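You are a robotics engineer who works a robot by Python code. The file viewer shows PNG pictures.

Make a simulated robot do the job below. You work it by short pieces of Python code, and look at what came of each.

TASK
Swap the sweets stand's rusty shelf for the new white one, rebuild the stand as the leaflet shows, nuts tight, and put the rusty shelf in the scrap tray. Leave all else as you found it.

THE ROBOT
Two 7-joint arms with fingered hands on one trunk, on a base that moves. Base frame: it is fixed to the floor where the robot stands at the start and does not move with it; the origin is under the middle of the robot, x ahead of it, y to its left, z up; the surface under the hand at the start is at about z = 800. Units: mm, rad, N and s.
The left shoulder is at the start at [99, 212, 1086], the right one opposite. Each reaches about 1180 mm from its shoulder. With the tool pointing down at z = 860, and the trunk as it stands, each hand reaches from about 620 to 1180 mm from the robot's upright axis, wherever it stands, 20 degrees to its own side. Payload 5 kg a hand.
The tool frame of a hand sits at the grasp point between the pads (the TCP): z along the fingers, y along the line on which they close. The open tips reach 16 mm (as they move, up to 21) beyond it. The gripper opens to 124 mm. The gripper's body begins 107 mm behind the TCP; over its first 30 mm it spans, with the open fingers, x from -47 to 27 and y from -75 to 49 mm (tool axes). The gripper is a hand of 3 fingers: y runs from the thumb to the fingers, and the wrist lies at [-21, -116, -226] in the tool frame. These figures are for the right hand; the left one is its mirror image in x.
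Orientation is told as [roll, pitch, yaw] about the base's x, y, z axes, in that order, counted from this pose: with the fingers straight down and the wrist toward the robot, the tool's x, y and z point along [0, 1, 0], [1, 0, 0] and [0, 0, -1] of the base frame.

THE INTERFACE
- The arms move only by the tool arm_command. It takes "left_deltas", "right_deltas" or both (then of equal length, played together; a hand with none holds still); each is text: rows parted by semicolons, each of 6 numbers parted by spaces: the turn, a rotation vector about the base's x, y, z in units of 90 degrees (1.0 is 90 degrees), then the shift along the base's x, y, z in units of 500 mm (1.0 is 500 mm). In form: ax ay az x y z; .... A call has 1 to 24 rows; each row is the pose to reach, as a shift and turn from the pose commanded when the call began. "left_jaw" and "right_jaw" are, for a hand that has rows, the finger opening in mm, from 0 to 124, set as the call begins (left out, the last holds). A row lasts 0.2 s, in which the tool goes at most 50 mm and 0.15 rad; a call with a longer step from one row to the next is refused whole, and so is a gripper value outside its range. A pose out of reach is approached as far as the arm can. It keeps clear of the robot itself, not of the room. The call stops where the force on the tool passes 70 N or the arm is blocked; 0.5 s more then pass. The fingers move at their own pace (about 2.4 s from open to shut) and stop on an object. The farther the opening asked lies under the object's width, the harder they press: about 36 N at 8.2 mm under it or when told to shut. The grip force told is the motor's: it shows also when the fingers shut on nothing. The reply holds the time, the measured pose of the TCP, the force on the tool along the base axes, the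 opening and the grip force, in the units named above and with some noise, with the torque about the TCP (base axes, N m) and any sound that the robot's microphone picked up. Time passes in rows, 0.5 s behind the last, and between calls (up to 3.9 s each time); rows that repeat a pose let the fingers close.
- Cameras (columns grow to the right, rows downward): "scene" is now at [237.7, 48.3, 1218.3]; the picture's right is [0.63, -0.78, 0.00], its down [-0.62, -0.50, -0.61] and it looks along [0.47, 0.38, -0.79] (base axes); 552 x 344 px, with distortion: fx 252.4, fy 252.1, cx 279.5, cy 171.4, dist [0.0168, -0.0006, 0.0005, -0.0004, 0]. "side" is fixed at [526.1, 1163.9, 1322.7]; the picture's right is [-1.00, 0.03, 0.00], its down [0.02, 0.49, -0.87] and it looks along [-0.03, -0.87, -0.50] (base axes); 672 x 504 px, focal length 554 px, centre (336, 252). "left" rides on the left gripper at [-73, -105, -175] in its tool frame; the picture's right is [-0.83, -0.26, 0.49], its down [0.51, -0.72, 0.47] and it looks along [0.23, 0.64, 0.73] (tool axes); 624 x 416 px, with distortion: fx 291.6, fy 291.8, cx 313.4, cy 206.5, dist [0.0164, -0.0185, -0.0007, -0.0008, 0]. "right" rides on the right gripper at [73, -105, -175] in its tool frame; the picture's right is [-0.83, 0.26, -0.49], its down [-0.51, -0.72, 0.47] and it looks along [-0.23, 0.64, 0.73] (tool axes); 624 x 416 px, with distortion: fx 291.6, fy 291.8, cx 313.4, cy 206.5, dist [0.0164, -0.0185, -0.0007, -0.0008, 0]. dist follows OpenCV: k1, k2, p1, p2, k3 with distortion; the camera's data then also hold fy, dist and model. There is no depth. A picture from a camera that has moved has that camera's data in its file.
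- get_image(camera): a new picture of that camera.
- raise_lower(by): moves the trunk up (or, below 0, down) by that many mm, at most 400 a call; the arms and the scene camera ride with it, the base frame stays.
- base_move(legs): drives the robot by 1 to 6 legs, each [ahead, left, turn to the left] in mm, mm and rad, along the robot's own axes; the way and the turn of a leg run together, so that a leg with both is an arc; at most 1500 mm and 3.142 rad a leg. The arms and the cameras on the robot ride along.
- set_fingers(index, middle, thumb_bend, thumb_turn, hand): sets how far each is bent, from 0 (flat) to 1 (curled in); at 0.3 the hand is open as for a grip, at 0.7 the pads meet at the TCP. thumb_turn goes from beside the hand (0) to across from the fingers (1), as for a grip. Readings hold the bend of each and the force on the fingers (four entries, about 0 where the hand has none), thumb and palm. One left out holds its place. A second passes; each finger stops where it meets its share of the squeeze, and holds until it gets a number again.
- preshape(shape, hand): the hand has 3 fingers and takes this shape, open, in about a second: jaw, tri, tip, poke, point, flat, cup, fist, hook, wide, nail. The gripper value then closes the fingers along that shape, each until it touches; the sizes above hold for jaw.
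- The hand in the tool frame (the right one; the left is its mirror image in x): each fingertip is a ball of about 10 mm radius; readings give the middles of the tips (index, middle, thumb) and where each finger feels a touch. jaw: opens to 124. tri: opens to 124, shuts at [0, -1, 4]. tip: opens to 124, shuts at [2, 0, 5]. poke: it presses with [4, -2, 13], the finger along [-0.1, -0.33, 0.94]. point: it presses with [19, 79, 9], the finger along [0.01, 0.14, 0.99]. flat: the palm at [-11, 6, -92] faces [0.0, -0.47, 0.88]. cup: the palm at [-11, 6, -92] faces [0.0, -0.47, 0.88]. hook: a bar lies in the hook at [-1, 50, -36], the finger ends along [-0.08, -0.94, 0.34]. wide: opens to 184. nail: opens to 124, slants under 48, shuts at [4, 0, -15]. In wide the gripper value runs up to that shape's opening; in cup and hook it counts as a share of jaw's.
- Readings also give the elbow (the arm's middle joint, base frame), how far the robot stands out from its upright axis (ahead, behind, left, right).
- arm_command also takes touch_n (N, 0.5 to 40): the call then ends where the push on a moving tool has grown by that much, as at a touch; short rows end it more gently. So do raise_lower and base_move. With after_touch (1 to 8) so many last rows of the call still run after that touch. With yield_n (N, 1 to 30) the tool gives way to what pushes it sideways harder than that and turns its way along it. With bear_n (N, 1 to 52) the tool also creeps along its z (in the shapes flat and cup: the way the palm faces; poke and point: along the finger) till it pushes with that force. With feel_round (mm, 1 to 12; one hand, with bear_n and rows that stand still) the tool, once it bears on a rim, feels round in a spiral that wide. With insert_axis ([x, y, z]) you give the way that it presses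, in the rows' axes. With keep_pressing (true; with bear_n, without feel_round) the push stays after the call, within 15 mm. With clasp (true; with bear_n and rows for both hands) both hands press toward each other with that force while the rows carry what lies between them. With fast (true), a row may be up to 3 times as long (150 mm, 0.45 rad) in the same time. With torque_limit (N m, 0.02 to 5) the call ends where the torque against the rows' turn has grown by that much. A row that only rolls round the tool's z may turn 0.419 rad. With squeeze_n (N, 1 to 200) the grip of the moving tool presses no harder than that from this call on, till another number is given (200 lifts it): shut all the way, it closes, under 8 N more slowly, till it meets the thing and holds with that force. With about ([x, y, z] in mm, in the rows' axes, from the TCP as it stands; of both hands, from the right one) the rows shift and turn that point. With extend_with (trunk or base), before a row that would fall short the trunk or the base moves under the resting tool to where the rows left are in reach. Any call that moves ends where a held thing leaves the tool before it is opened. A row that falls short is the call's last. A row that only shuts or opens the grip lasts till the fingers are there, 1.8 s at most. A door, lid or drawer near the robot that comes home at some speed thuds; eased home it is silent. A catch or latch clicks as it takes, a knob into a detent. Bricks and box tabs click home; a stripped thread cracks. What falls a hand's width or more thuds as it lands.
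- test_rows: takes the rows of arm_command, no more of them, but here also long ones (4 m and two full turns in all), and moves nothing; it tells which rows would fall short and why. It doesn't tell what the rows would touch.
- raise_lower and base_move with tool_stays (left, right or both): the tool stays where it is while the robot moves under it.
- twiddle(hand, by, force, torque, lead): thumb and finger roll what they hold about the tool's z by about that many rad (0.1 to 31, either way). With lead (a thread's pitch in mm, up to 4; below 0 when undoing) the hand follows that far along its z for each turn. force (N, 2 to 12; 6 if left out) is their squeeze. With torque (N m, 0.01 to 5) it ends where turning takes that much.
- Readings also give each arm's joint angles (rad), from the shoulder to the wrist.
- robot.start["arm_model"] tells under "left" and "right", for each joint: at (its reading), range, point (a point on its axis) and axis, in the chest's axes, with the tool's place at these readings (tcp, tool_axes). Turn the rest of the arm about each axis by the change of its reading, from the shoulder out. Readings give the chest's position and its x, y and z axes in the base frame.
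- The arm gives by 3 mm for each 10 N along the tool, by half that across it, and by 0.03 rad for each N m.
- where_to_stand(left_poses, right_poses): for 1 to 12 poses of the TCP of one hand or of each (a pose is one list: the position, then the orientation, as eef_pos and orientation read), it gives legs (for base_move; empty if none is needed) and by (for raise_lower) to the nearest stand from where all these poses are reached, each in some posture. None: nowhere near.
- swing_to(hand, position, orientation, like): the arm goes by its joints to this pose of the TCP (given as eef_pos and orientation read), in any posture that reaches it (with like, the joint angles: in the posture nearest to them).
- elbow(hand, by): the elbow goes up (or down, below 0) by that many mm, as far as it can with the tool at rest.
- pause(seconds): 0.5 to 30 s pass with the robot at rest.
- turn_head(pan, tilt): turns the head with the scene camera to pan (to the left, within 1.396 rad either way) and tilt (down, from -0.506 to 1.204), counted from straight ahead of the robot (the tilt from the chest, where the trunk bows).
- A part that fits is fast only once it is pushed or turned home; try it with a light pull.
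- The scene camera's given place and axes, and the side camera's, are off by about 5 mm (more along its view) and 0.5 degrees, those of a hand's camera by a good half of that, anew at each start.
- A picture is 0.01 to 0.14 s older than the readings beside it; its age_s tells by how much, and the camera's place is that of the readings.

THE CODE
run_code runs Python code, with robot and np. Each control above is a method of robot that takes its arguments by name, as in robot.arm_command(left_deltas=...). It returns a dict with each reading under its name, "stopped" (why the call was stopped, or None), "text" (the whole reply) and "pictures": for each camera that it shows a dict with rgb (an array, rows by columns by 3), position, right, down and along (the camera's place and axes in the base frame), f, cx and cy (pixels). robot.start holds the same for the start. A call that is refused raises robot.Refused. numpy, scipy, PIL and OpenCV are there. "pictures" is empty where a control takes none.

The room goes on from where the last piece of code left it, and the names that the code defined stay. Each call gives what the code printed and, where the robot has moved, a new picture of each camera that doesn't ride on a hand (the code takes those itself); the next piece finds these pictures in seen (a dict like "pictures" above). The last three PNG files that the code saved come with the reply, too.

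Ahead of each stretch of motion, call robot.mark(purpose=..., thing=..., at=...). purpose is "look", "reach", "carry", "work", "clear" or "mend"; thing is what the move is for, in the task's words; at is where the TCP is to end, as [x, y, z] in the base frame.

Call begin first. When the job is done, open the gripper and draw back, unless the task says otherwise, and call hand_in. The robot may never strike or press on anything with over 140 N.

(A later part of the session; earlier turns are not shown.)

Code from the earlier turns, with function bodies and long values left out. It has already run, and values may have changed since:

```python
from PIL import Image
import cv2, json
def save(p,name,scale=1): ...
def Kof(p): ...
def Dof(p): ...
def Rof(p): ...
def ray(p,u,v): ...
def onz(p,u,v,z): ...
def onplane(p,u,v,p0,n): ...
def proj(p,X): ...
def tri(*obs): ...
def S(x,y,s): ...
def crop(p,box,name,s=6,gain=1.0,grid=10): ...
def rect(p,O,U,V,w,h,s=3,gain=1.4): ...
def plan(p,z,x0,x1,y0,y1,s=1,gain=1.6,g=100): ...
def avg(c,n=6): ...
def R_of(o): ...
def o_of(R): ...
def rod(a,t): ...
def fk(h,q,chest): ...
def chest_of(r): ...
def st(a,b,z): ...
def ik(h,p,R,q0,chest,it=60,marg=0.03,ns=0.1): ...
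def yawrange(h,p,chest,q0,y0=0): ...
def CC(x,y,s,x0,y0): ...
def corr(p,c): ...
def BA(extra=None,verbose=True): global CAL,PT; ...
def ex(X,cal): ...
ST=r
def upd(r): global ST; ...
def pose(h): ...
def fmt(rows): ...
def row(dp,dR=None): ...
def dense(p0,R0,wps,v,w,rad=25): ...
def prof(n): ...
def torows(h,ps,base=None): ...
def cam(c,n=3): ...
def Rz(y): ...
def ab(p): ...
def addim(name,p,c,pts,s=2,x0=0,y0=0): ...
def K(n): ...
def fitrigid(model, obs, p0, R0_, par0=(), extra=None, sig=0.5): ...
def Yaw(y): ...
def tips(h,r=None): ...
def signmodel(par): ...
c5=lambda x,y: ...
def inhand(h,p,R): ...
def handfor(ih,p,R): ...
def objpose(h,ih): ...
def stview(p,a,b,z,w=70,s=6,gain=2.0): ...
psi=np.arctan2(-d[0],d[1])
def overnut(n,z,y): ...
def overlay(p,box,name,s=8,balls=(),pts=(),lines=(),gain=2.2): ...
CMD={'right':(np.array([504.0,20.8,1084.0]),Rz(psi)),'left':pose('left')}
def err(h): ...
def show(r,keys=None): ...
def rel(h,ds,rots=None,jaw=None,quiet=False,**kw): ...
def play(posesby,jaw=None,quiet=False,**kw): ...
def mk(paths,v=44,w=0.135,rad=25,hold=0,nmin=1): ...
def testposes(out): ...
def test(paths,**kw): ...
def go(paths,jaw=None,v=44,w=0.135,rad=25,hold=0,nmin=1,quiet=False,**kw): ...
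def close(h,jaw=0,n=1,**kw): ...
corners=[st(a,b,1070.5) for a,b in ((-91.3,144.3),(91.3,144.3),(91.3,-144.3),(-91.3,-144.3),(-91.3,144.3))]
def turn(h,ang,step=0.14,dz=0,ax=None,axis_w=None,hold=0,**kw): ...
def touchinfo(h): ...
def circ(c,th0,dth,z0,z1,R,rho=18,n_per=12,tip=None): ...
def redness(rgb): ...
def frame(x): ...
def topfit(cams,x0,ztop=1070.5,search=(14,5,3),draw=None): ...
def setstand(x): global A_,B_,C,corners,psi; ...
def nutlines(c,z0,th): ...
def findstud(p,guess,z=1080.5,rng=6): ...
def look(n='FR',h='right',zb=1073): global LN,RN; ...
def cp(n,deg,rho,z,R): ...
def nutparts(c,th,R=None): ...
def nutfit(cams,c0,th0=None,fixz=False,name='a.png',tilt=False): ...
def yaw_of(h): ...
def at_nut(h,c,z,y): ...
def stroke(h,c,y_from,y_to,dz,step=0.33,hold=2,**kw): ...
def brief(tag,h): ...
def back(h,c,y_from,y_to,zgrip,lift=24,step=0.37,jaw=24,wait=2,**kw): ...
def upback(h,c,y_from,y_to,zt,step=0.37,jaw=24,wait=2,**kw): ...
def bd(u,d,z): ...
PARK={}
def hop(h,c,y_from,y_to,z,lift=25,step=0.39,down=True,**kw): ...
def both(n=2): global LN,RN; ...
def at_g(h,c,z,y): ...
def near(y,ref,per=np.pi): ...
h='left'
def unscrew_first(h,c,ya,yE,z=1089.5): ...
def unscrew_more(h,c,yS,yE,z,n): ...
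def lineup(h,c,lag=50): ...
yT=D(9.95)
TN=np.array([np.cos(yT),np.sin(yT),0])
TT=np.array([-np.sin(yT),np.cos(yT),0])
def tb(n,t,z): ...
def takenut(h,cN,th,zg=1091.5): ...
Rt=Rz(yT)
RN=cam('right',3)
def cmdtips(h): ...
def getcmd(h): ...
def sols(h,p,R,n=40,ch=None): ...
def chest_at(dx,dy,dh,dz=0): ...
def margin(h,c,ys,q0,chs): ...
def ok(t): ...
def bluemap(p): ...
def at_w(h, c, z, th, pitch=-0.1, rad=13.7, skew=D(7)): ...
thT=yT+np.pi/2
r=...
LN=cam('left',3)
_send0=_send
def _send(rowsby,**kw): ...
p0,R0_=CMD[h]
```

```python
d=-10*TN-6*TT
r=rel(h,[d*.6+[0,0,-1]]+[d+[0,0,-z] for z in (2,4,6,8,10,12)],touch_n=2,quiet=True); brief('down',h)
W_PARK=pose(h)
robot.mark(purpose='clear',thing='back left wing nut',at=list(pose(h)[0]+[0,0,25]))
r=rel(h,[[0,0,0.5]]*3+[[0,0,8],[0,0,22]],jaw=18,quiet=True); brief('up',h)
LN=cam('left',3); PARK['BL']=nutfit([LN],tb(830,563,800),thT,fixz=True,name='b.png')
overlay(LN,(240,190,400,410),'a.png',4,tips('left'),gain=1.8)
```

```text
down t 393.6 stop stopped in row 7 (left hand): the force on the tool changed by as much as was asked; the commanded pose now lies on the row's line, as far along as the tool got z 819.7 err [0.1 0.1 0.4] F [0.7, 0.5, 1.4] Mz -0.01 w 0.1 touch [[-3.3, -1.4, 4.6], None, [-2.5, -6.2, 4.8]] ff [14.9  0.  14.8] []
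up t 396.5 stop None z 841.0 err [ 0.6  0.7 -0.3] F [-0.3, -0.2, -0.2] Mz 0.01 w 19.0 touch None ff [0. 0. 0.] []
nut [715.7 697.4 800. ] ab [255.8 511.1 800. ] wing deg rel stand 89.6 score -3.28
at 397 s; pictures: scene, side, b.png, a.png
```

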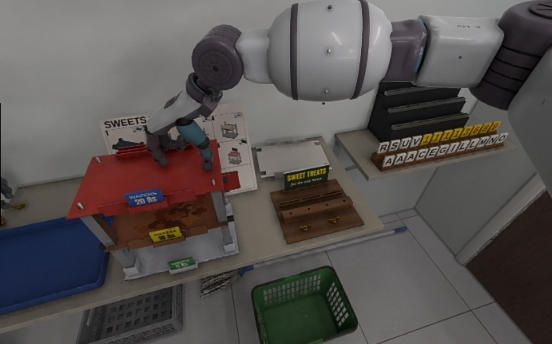

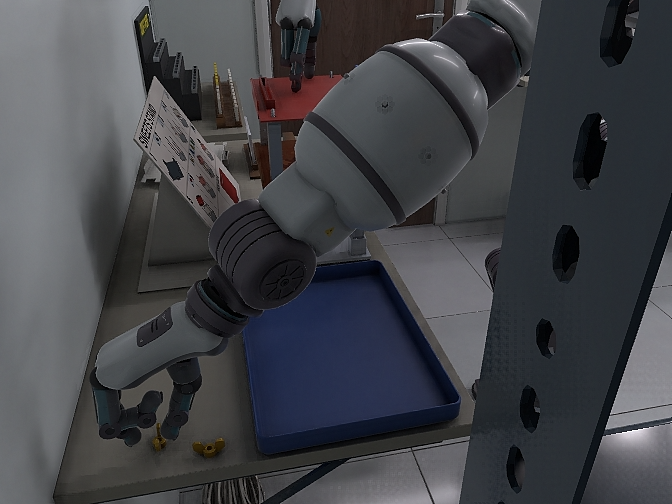

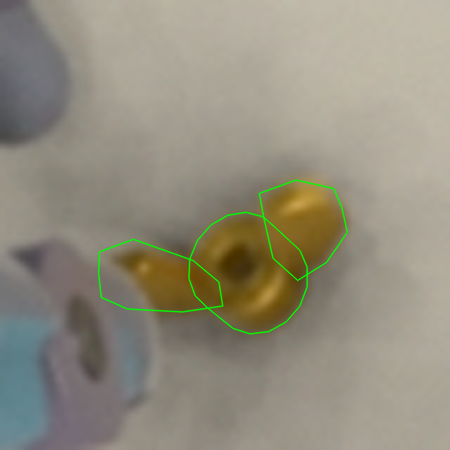

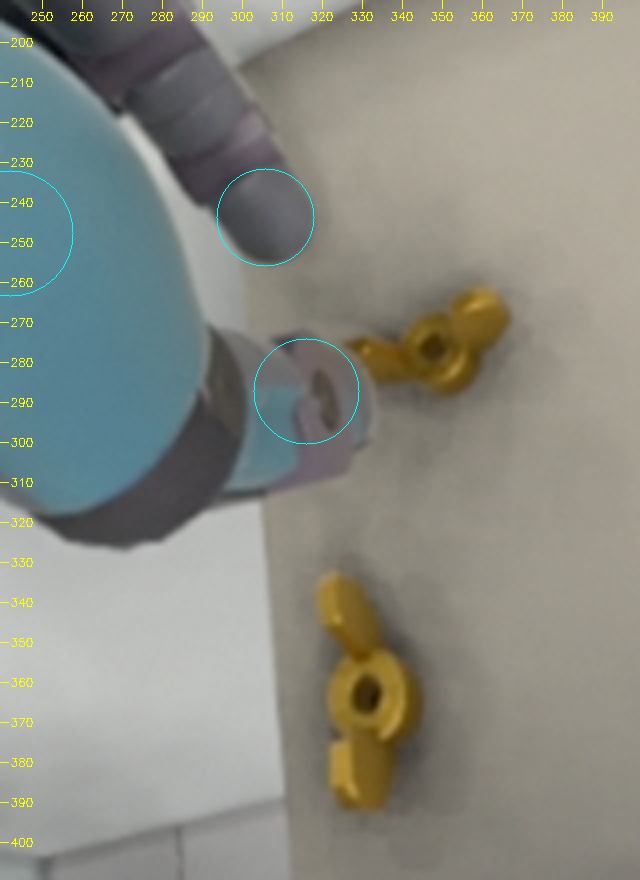

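```python
CMD['right']=(getcmd('right'),pose('right')[1]); pr=CMD['right'][0]; pl=CMD['left'][0]
robot.mark(purpose='reach',thing="the stand's red top",at=list(st(-12,0,1085)))
paths={'right':[(pr+[0,0,50],None),(st(0,-200,1135),None),(st(10,-290,1120),None)],
       'left':[(pl+[-30,-30,110],Rz(psi)),([560,470,1140],Rz(psi)),(st(-12,100,1150),Rz(psi)),(st(-12,0,1140),Rz(psi))]}
if ok(test(paths)):
    r=go(paths,jaw={'left':110},rad=30)
    r=upd(robot.preshape(shape='wide',hand='left')); show(r,['left']); touchinfo('left'); print(r['left_bend'])
    both(3); sdN=cam('side',4)
    overlay(sdN,(225,0,395,130),'a.png',7,tips('left'),gain=1.7); overlay(RN,(0,0,624,416),'b.png',2,tips('left'),lines=[corners],gain=1.5)
    overlay(LN,(0,0,624,416),'c.png',2,tips('left'),lines=[corners],gain=1.5)
```

```text
['every row is in reach']
t 401.4 stopped: None
left pos [527.6, 154.7, 1138.7] ori [0.001, 0.001, 0.147] err [ 1.6  2.2 -1.3] [ 0.001  0.001 -0.001] F [0.1, -0.9, -0.4] M [-0.03, -0.03, 0.0] w 111.4 gf 0.1 q [-0.232, 2.36, 0.607, 2.264, 1.225, -0.932, 1.583]
right pos [591.8, -131.6, 1120.4] ori [0.002, -0.003, 1.347] err [ 1.3 -0.5  0.4] [-0.005 -0.001 -0.   ] F [0.1, 0.4, -1.1] M [0.01, -0.01, -0.01] w 81.4 gf 0.1 q [2.039, 0.864, -1.569, 1.84, 1.874, -1.009, -0.389]
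t 402.3 stopped: None
left pos [527.8, 154.7, 1138.6] ori [0.001, 0.001, 0.147] err [ 1.8  2.2 -1.4] [ 0.001  0.001 -0.001] F [0.4, 0.5, -0.2] M [-0.02, 0.03, 0.0] w 182.1 gf 0.1 q [-0.232, 2.36, 0.607, 2.262, 1.225, -0.93, 1.583]
[[-9.1, 98.6, -16.7], [15.9, 97.5, -15.9], [1.1, -103.4, -18.6]] None [0.1, 0.0, 0.1, 0.0, 0.0, 0.0]
[0.16, 0.18, 0.0, 1.0]
at 402 s; pictures: scene, side, a.png, b.png, c.png
```

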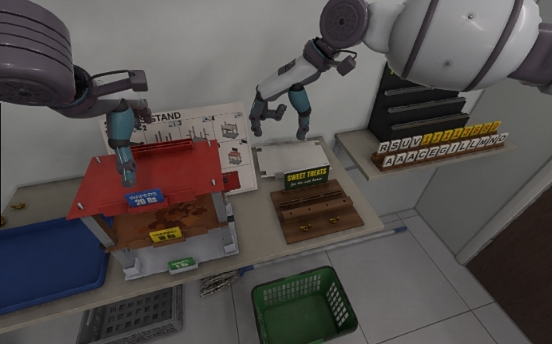

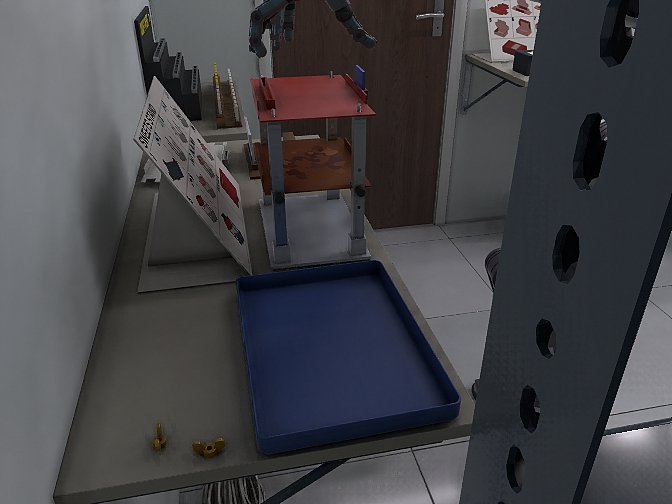

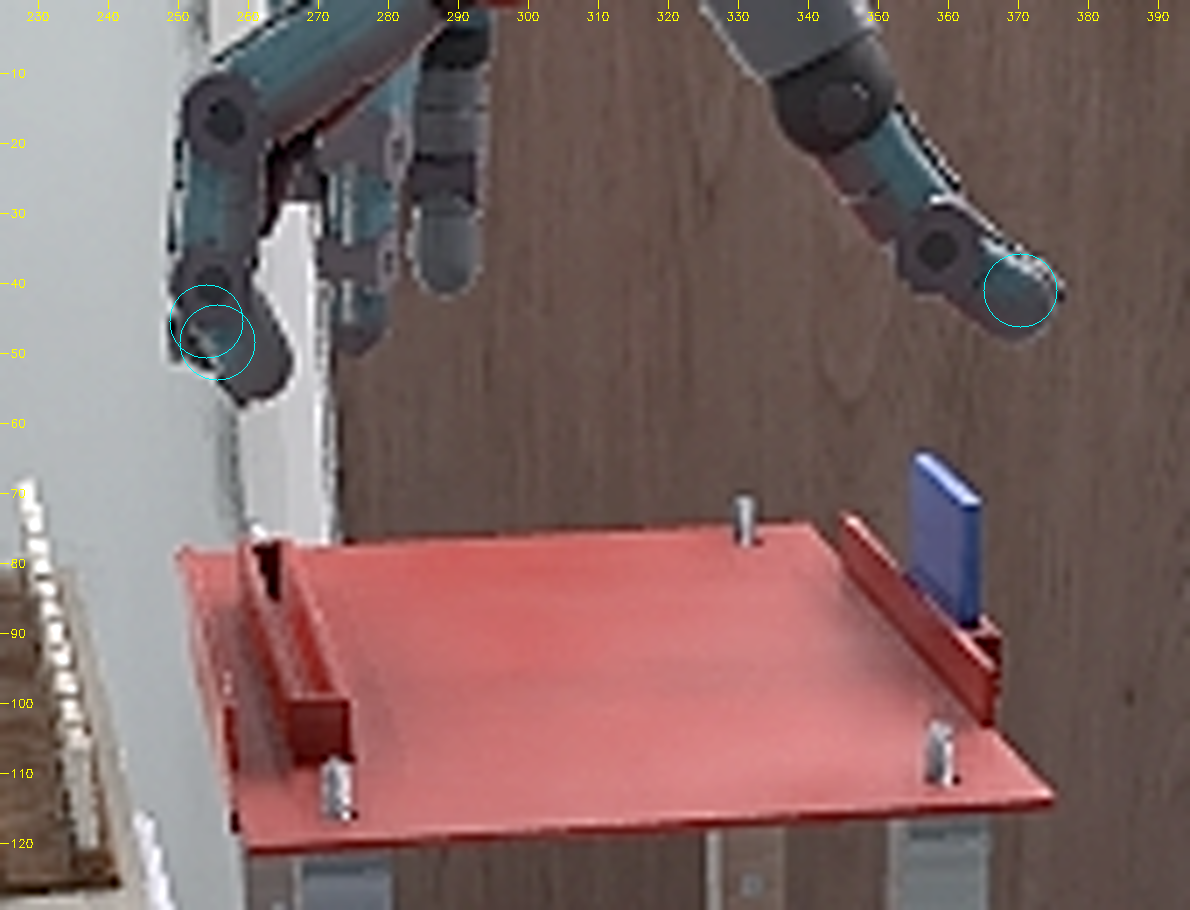

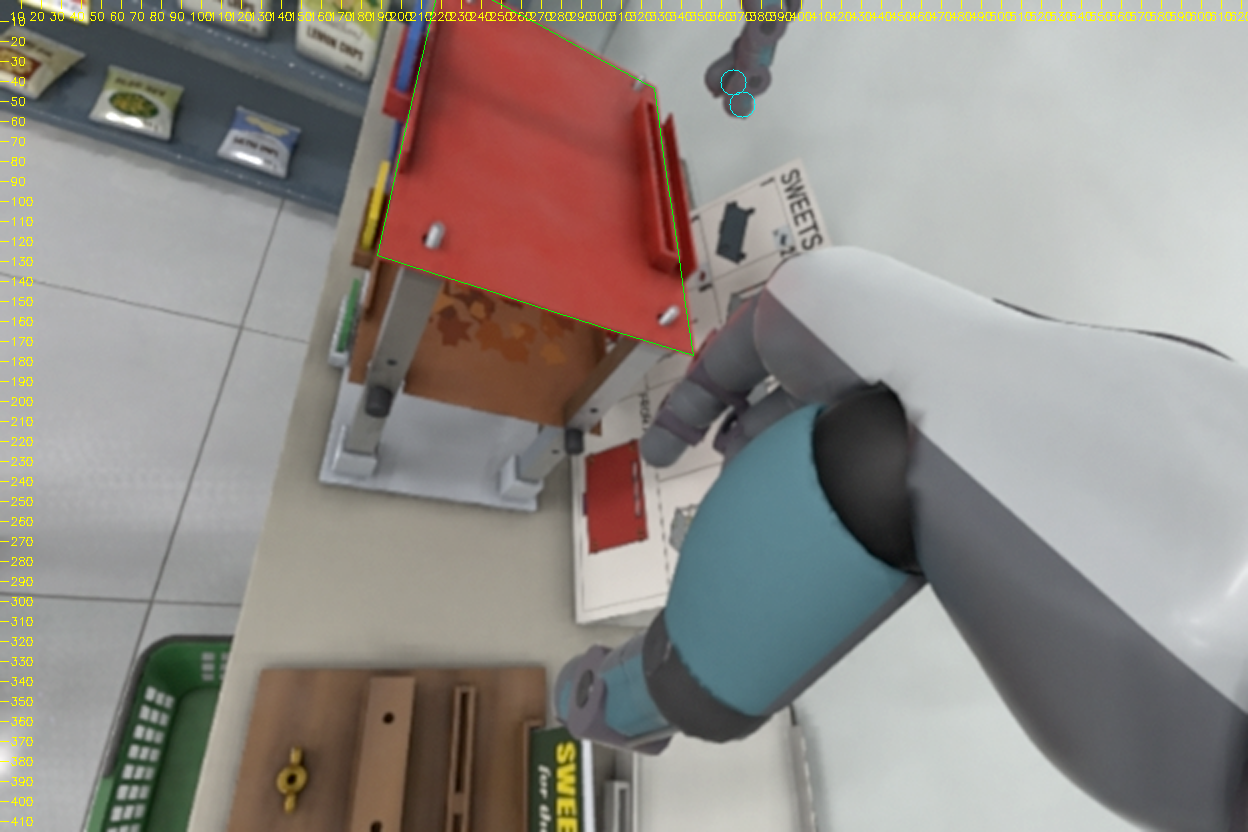

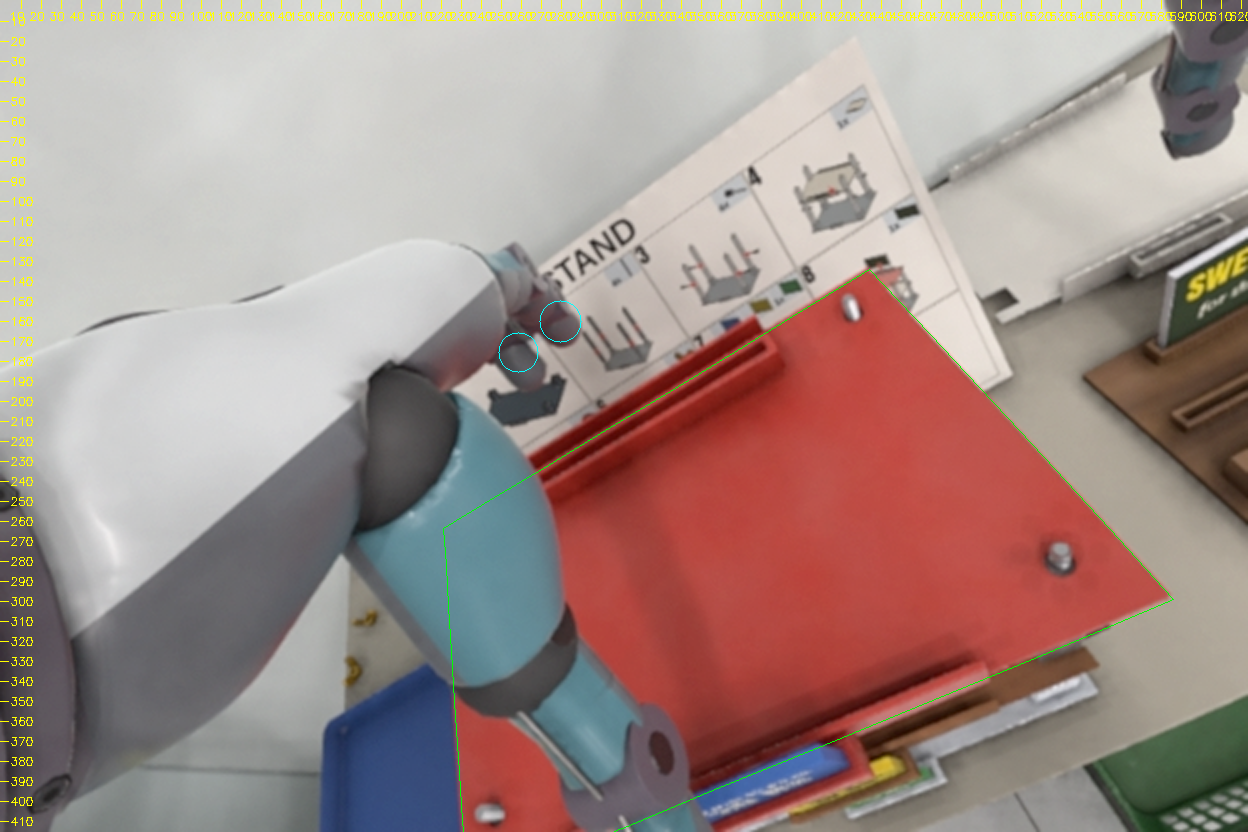

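```python
import inspect
SC=cam('scene',3); SD=cam('side',3); both(3)
def up(p,s,g=1.0):
    im=np.clip(255*(p['rgb'].astype(np.float32)/255*g)**0.8,0,255).astype(np.uint8)
    return cv2.resize(im,None,fx=s,fy=s,interpolation=cv2.INTER_CUBIC)
Image.fromarray(up(SD,2)).save('a_side.png')
Image.fromarray(up(RN,2,1.5)).save('a_right.png')
Image.fromarray(up(LN,2,1.5)).save('a_left.png')
Image.fromarray(up(SC,2.5,1.0)).save('a_scene.png')
```

```text
at 402 s; pictures: a_right.png, a_left.png, a_scene.png
```

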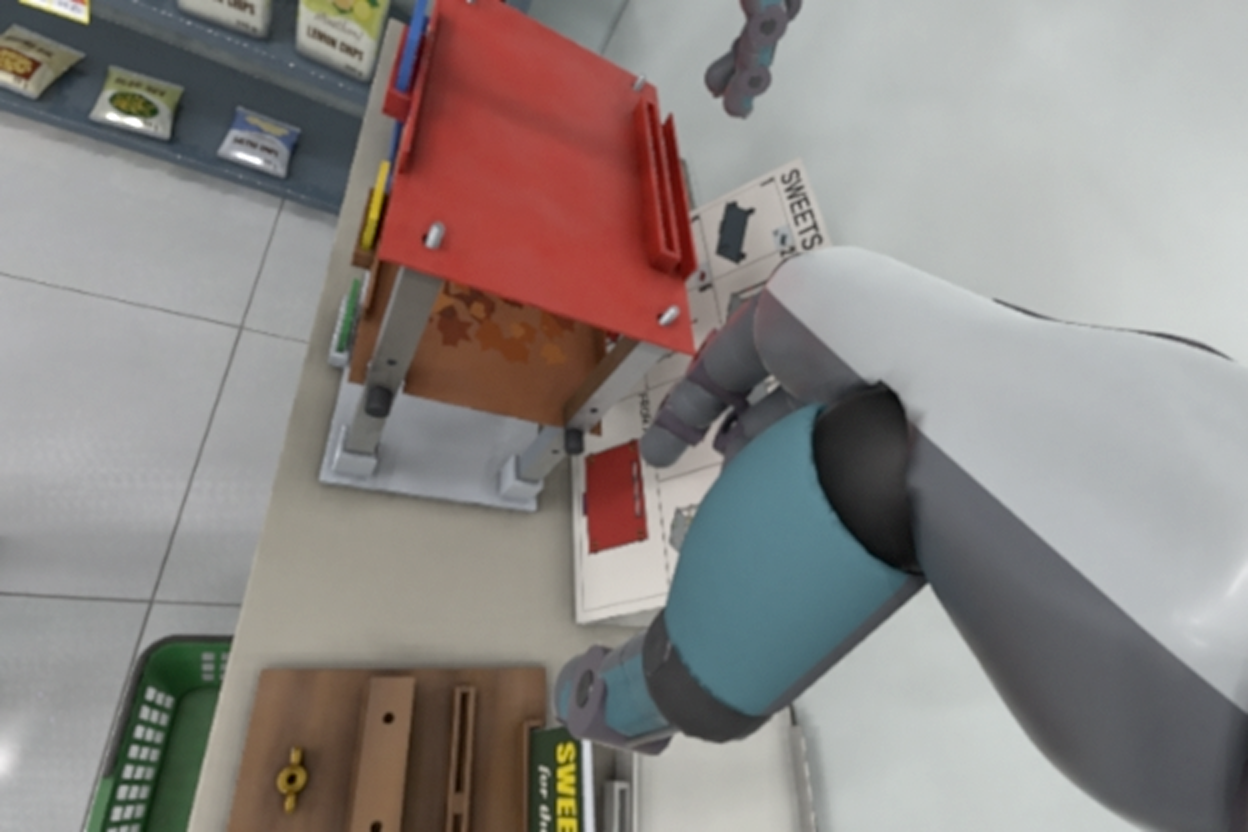

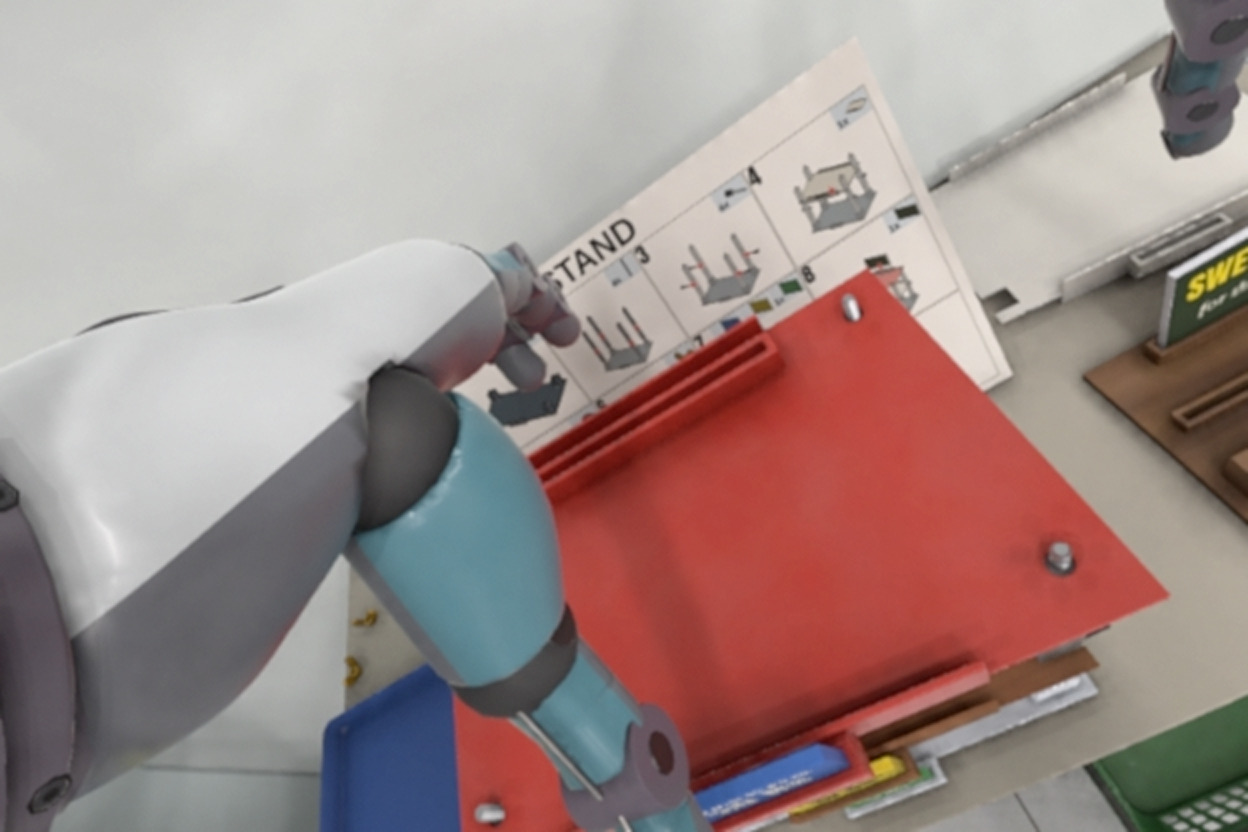

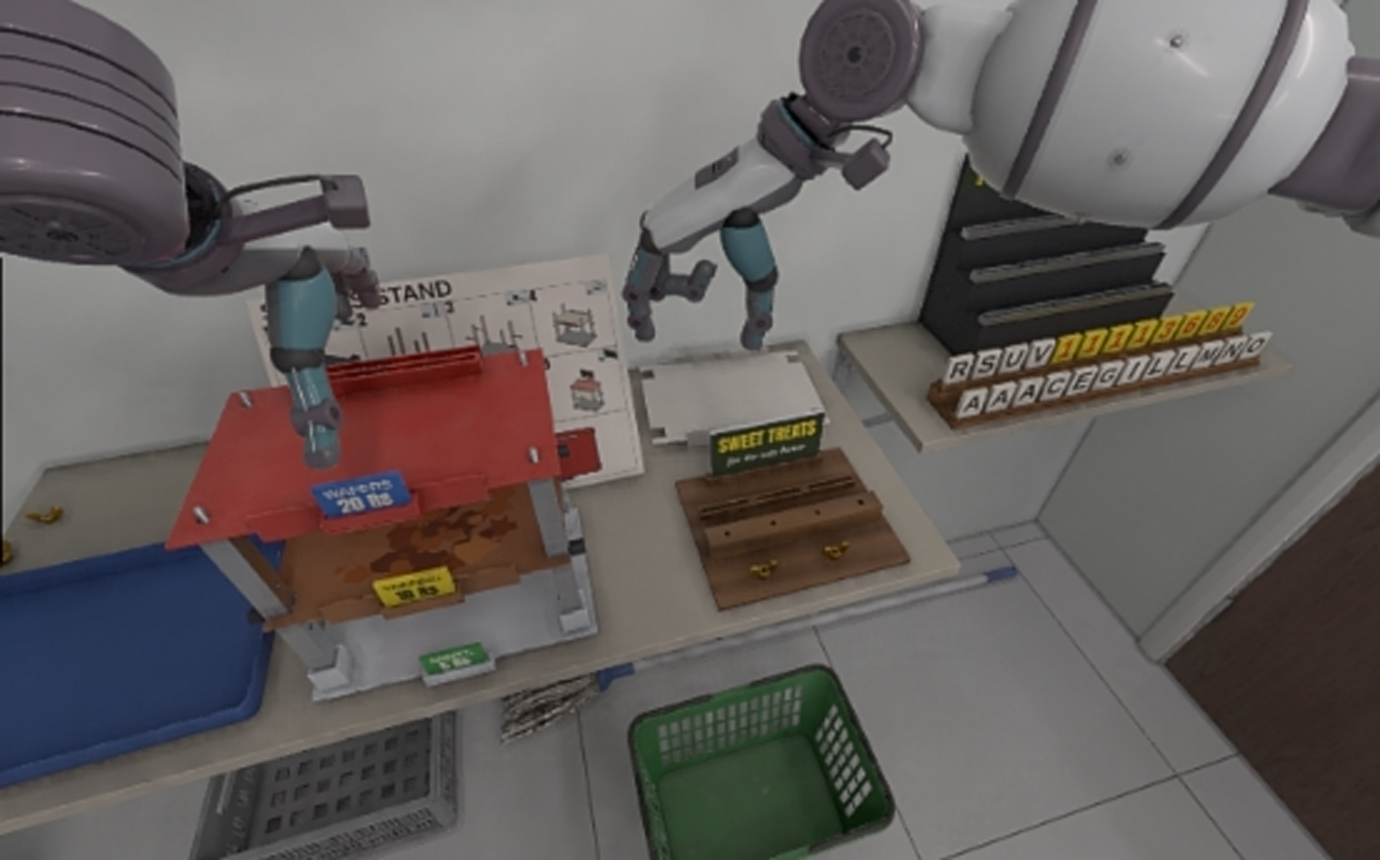

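View a_side.png

```text
The path a_side.png is not an absolute path, it should start with `/`. Maybe you meant /a_side.png?
```

```python
import os; print(os.getcwd())
Image.fromarray(up(SD,2)).save('a_side.png')
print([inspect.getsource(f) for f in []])
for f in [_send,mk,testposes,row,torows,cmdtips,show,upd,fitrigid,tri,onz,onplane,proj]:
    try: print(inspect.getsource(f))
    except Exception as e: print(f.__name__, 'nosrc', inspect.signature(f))
```

```text
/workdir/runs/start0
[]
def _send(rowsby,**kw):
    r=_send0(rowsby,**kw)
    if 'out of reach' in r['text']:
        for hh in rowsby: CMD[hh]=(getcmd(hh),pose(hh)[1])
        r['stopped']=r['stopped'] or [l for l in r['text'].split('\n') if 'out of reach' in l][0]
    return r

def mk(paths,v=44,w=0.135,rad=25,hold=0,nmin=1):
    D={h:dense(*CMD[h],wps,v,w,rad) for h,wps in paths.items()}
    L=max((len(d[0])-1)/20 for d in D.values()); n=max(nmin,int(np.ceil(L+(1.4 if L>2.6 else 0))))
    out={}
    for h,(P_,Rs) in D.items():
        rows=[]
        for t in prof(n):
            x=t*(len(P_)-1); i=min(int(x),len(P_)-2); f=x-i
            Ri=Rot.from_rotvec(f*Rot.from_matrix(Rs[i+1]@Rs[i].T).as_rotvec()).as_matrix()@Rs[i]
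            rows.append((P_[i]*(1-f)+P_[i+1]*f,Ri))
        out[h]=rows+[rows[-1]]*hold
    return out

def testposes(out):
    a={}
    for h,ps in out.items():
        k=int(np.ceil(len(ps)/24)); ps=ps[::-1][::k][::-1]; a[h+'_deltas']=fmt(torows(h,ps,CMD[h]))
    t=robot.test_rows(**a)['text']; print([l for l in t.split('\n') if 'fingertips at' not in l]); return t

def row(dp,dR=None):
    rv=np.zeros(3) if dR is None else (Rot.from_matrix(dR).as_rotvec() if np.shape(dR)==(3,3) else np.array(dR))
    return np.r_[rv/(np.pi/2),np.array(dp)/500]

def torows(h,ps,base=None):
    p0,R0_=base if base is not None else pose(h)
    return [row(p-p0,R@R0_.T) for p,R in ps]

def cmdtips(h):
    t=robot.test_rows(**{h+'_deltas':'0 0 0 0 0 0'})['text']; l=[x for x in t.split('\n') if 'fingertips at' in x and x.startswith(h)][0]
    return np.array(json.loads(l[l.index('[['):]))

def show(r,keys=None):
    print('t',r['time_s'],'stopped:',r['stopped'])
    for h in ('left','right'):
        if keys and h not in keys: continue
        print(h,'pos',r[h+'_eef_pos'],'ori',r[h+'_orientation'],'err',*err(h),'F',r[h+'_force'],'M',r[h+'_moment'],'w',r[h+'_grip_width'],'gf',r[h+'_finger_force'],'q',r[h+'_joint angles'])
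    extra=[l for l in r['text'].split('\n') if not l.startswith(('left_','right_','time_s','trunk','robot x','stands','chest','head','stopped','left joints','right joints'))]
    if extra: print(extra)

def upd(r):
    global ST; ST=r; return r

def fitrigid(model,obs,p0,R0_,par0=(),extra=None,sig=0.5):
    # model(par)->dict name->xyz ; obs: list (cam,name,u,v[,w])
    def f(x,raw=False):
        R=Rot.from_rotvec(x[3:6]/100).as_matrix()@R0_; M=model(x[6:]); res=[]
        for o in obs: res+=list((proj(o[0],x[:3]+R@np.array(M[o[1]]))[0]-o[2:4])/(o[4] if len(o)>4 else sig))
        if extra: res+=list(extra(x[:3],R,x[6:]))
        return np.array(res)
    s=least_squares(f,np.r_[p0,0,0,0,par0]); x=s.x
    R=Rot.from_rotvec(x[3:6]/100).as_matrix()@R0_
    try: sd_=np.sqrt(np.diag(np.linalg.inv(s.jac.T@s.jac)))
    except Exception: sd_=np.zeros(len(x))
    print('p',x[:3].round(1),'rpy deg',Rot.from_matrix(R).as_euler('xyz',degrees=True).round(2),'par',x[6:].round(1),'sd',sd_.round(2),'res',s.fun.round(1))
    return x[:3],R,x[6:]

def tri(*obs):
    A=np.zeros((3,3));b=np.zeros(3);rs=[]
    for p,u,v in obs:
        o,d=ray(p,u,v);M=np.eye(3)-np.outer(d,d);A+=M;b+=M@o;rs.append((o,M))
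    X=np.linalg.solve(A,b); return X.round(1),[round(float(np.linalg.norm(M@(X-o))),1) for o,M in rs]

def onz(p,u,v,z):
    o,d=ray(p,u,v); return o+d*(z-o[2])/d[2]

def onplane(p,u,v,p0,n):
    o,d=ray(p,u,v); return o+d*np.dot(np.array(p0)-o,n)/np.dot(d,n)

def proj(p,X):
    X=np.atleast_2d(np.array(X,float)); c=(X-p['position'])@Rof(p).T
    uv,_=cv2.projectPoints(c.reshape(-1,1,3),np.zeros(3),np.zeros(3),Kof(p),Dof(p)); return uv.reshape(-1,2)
at 402 s; pictures: a_side.png
```

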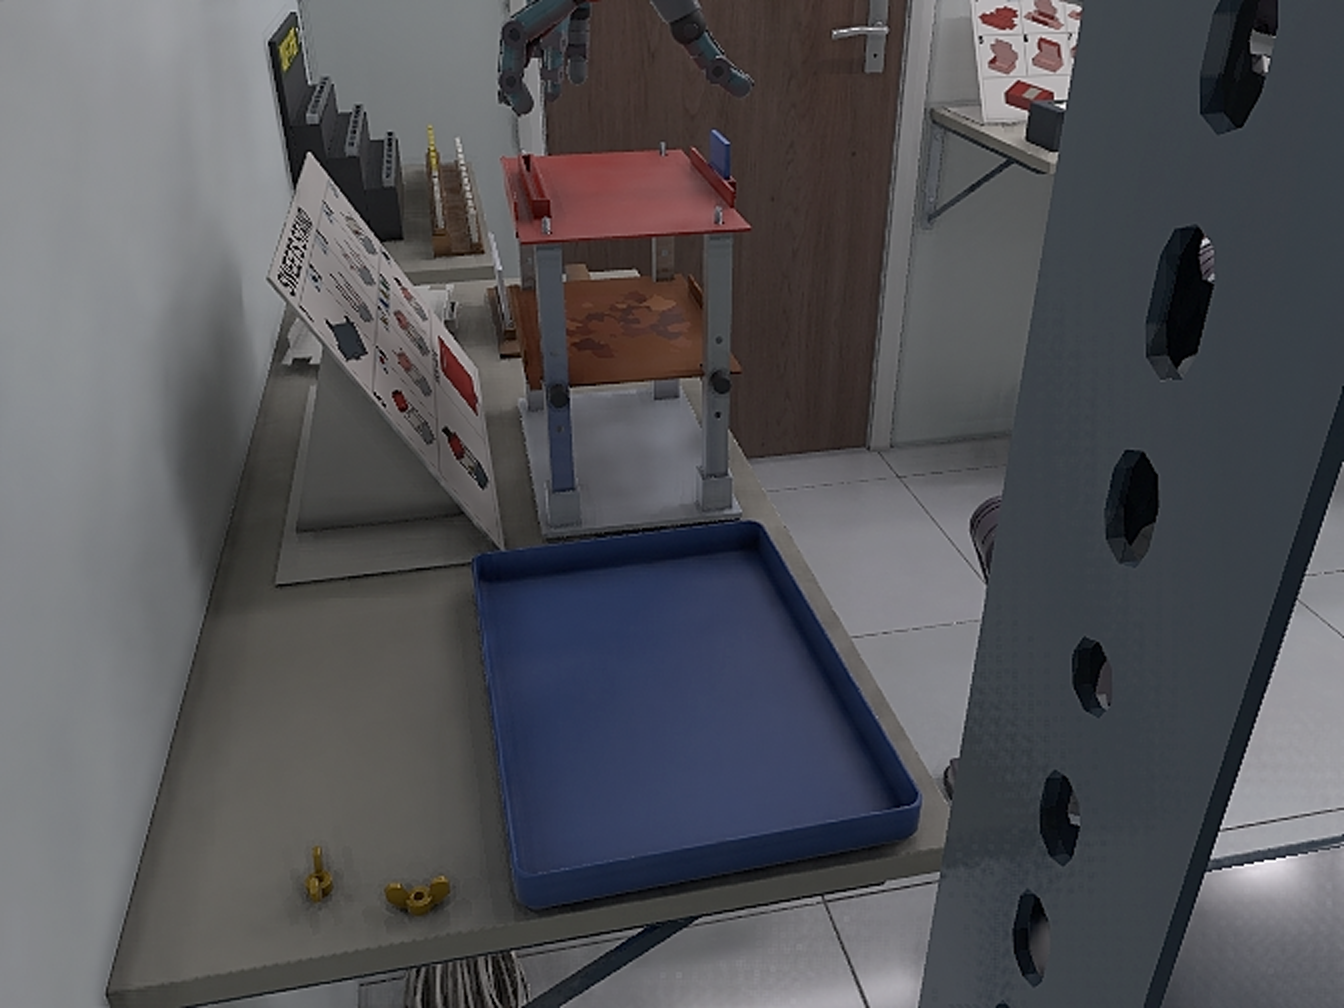

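```python
robot.mark(purpose='reach',thing='red top of the stand',at=[round(float(v),1) for v in st(-46,0,1088)])
r=upd(robot.set_fingers(index=0.18,middle=0.18,thumb_bend=0.62,thumb_turn=1,hand='left'))
for k in ('left_eef_pos','left_bend','left_fingertips','left_finger forces','left_grip_width','left_shape'): print(k,r[k])
SD=cam('side',4); both(2)
T=tips('left'); print(T, [ab(t) for t in T])
overlay(SD,(230,0,400,130),'a_side.png',s=7,balls=T,gain=1.6)
overlay(RN,(180,0,460,180),'a_right.png',s=4,balls=T,gain=1.6)
```

```text
left_eef_pos [527.7, 154.7, 1138.6]
left_bend [0.2, 0.2, 0.17, 1.0]
left_fingertips [[-12.1, 92.8, -9.9], [16.5, 94.1, -6.4], [-4.8, -59.4, 5.2]]
left_finger forces [0.1, 0.0, 0.0, 0.0, 0.0, 0.1]
left_grip_width 137.6
left_shape fingers
[[ 621.2826321   156.31467629 1148.39509012]
 [ 618.37559144  184.79957568 1144.9223936 ]
 [ 469.63781268  141.25577018 1133.45460519]] [array([  82.8,  -10.2, 1148.4]), array([  84.1,   18.4, 1144.9]), array([ -69.4,   -2.8, 1133.5])]
at 404 s; pictures: scene, side, a_side.png, a_right.png
```

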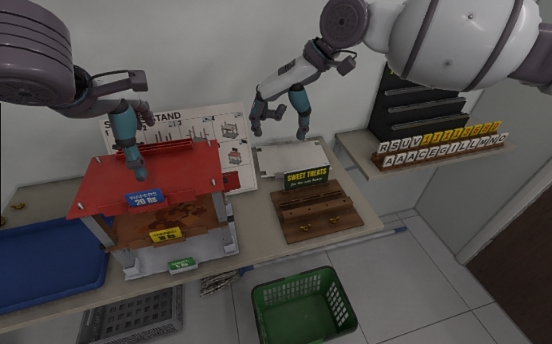

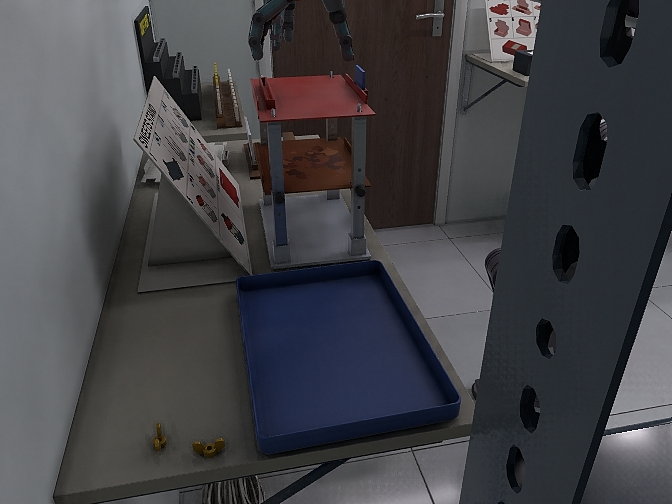

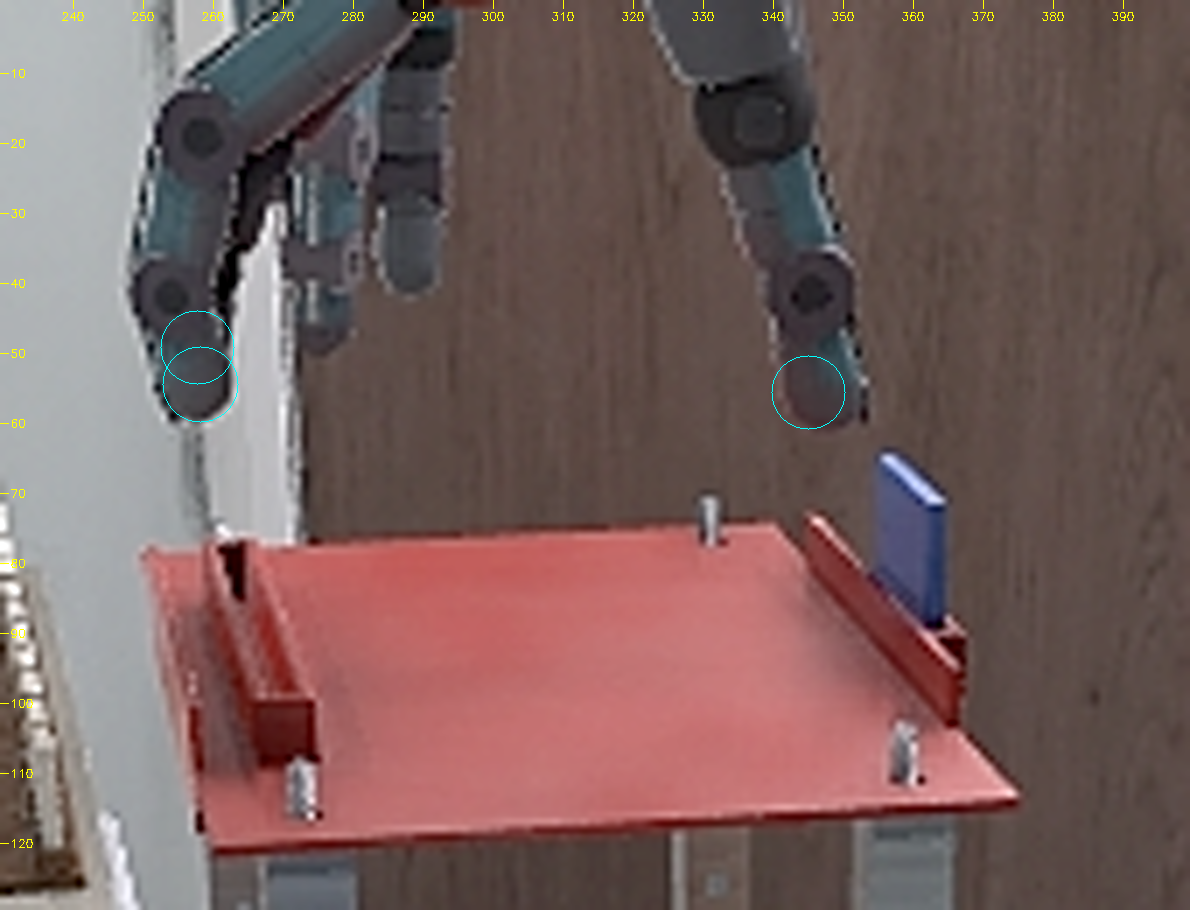

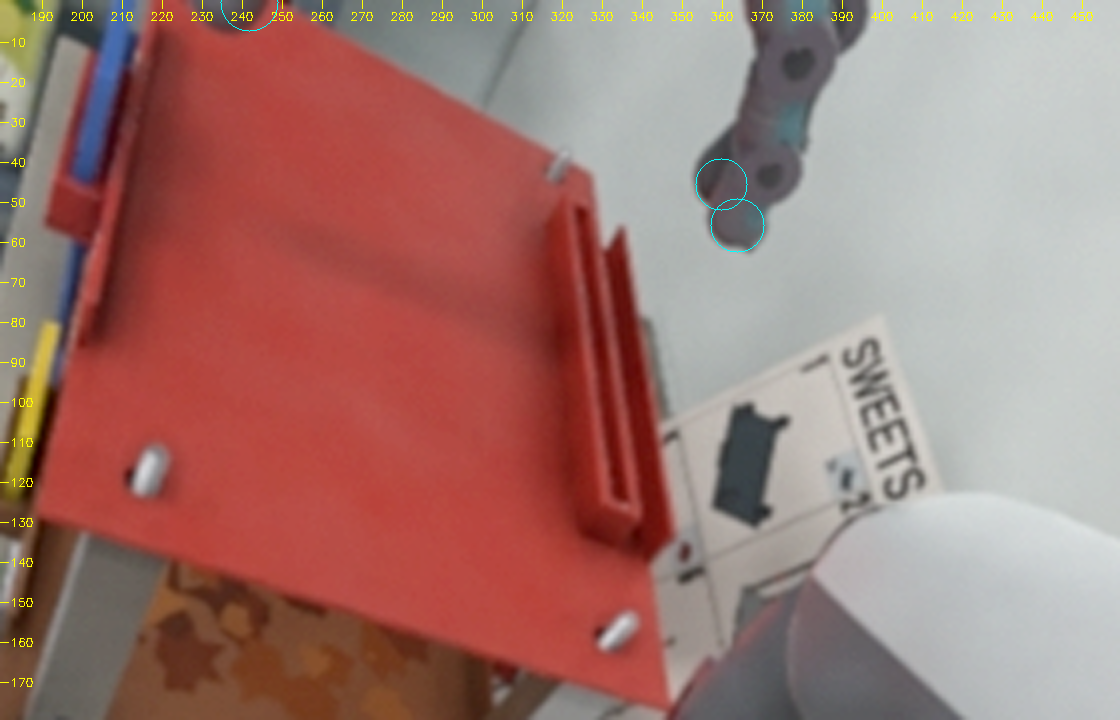

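```python
r=robot.get_image(camera='side'); print([k for k in r.keys()])
if 'left_bend' in r:
    upd(r)
    for k in ('time_s','left_eef_pos','left_bend','left_fingertips','left_finger forces','left_grip_width','left_shape'): print(k,r[k])
SD=cam('side',4); both(2)
T=tips('left'); print(T, [ab(t) for t in T])
overlay(SD,(230,0,400,130),'a_side.png',s=7,balls=T,gain=1.6)
overlay(RN,(180,0,460,180),'a_right.png',s=4,balls=T,gain=1.6)
overlay(LN,(150,60,450,416),'a_left.png',s=3,balls=T,gain=1.6)
```

```text
['stopped', 'text', 'taken', 'pictures']
[[ 621.2826321   156.31467629 1148.39509012]
 [ 618.37559144  184.79957568 1144.9223936 ]
 [ 469.63781268  141.25577018 1133.45460519]] [array([  82.8,  -10.2, 1148.4]), array([  84.1,   18.4, 1144.9]), array([ -69.4,   -2.8, 1133.5])]
at 404 s; pictures: a_side.png, a_right.png, a_left.png
```

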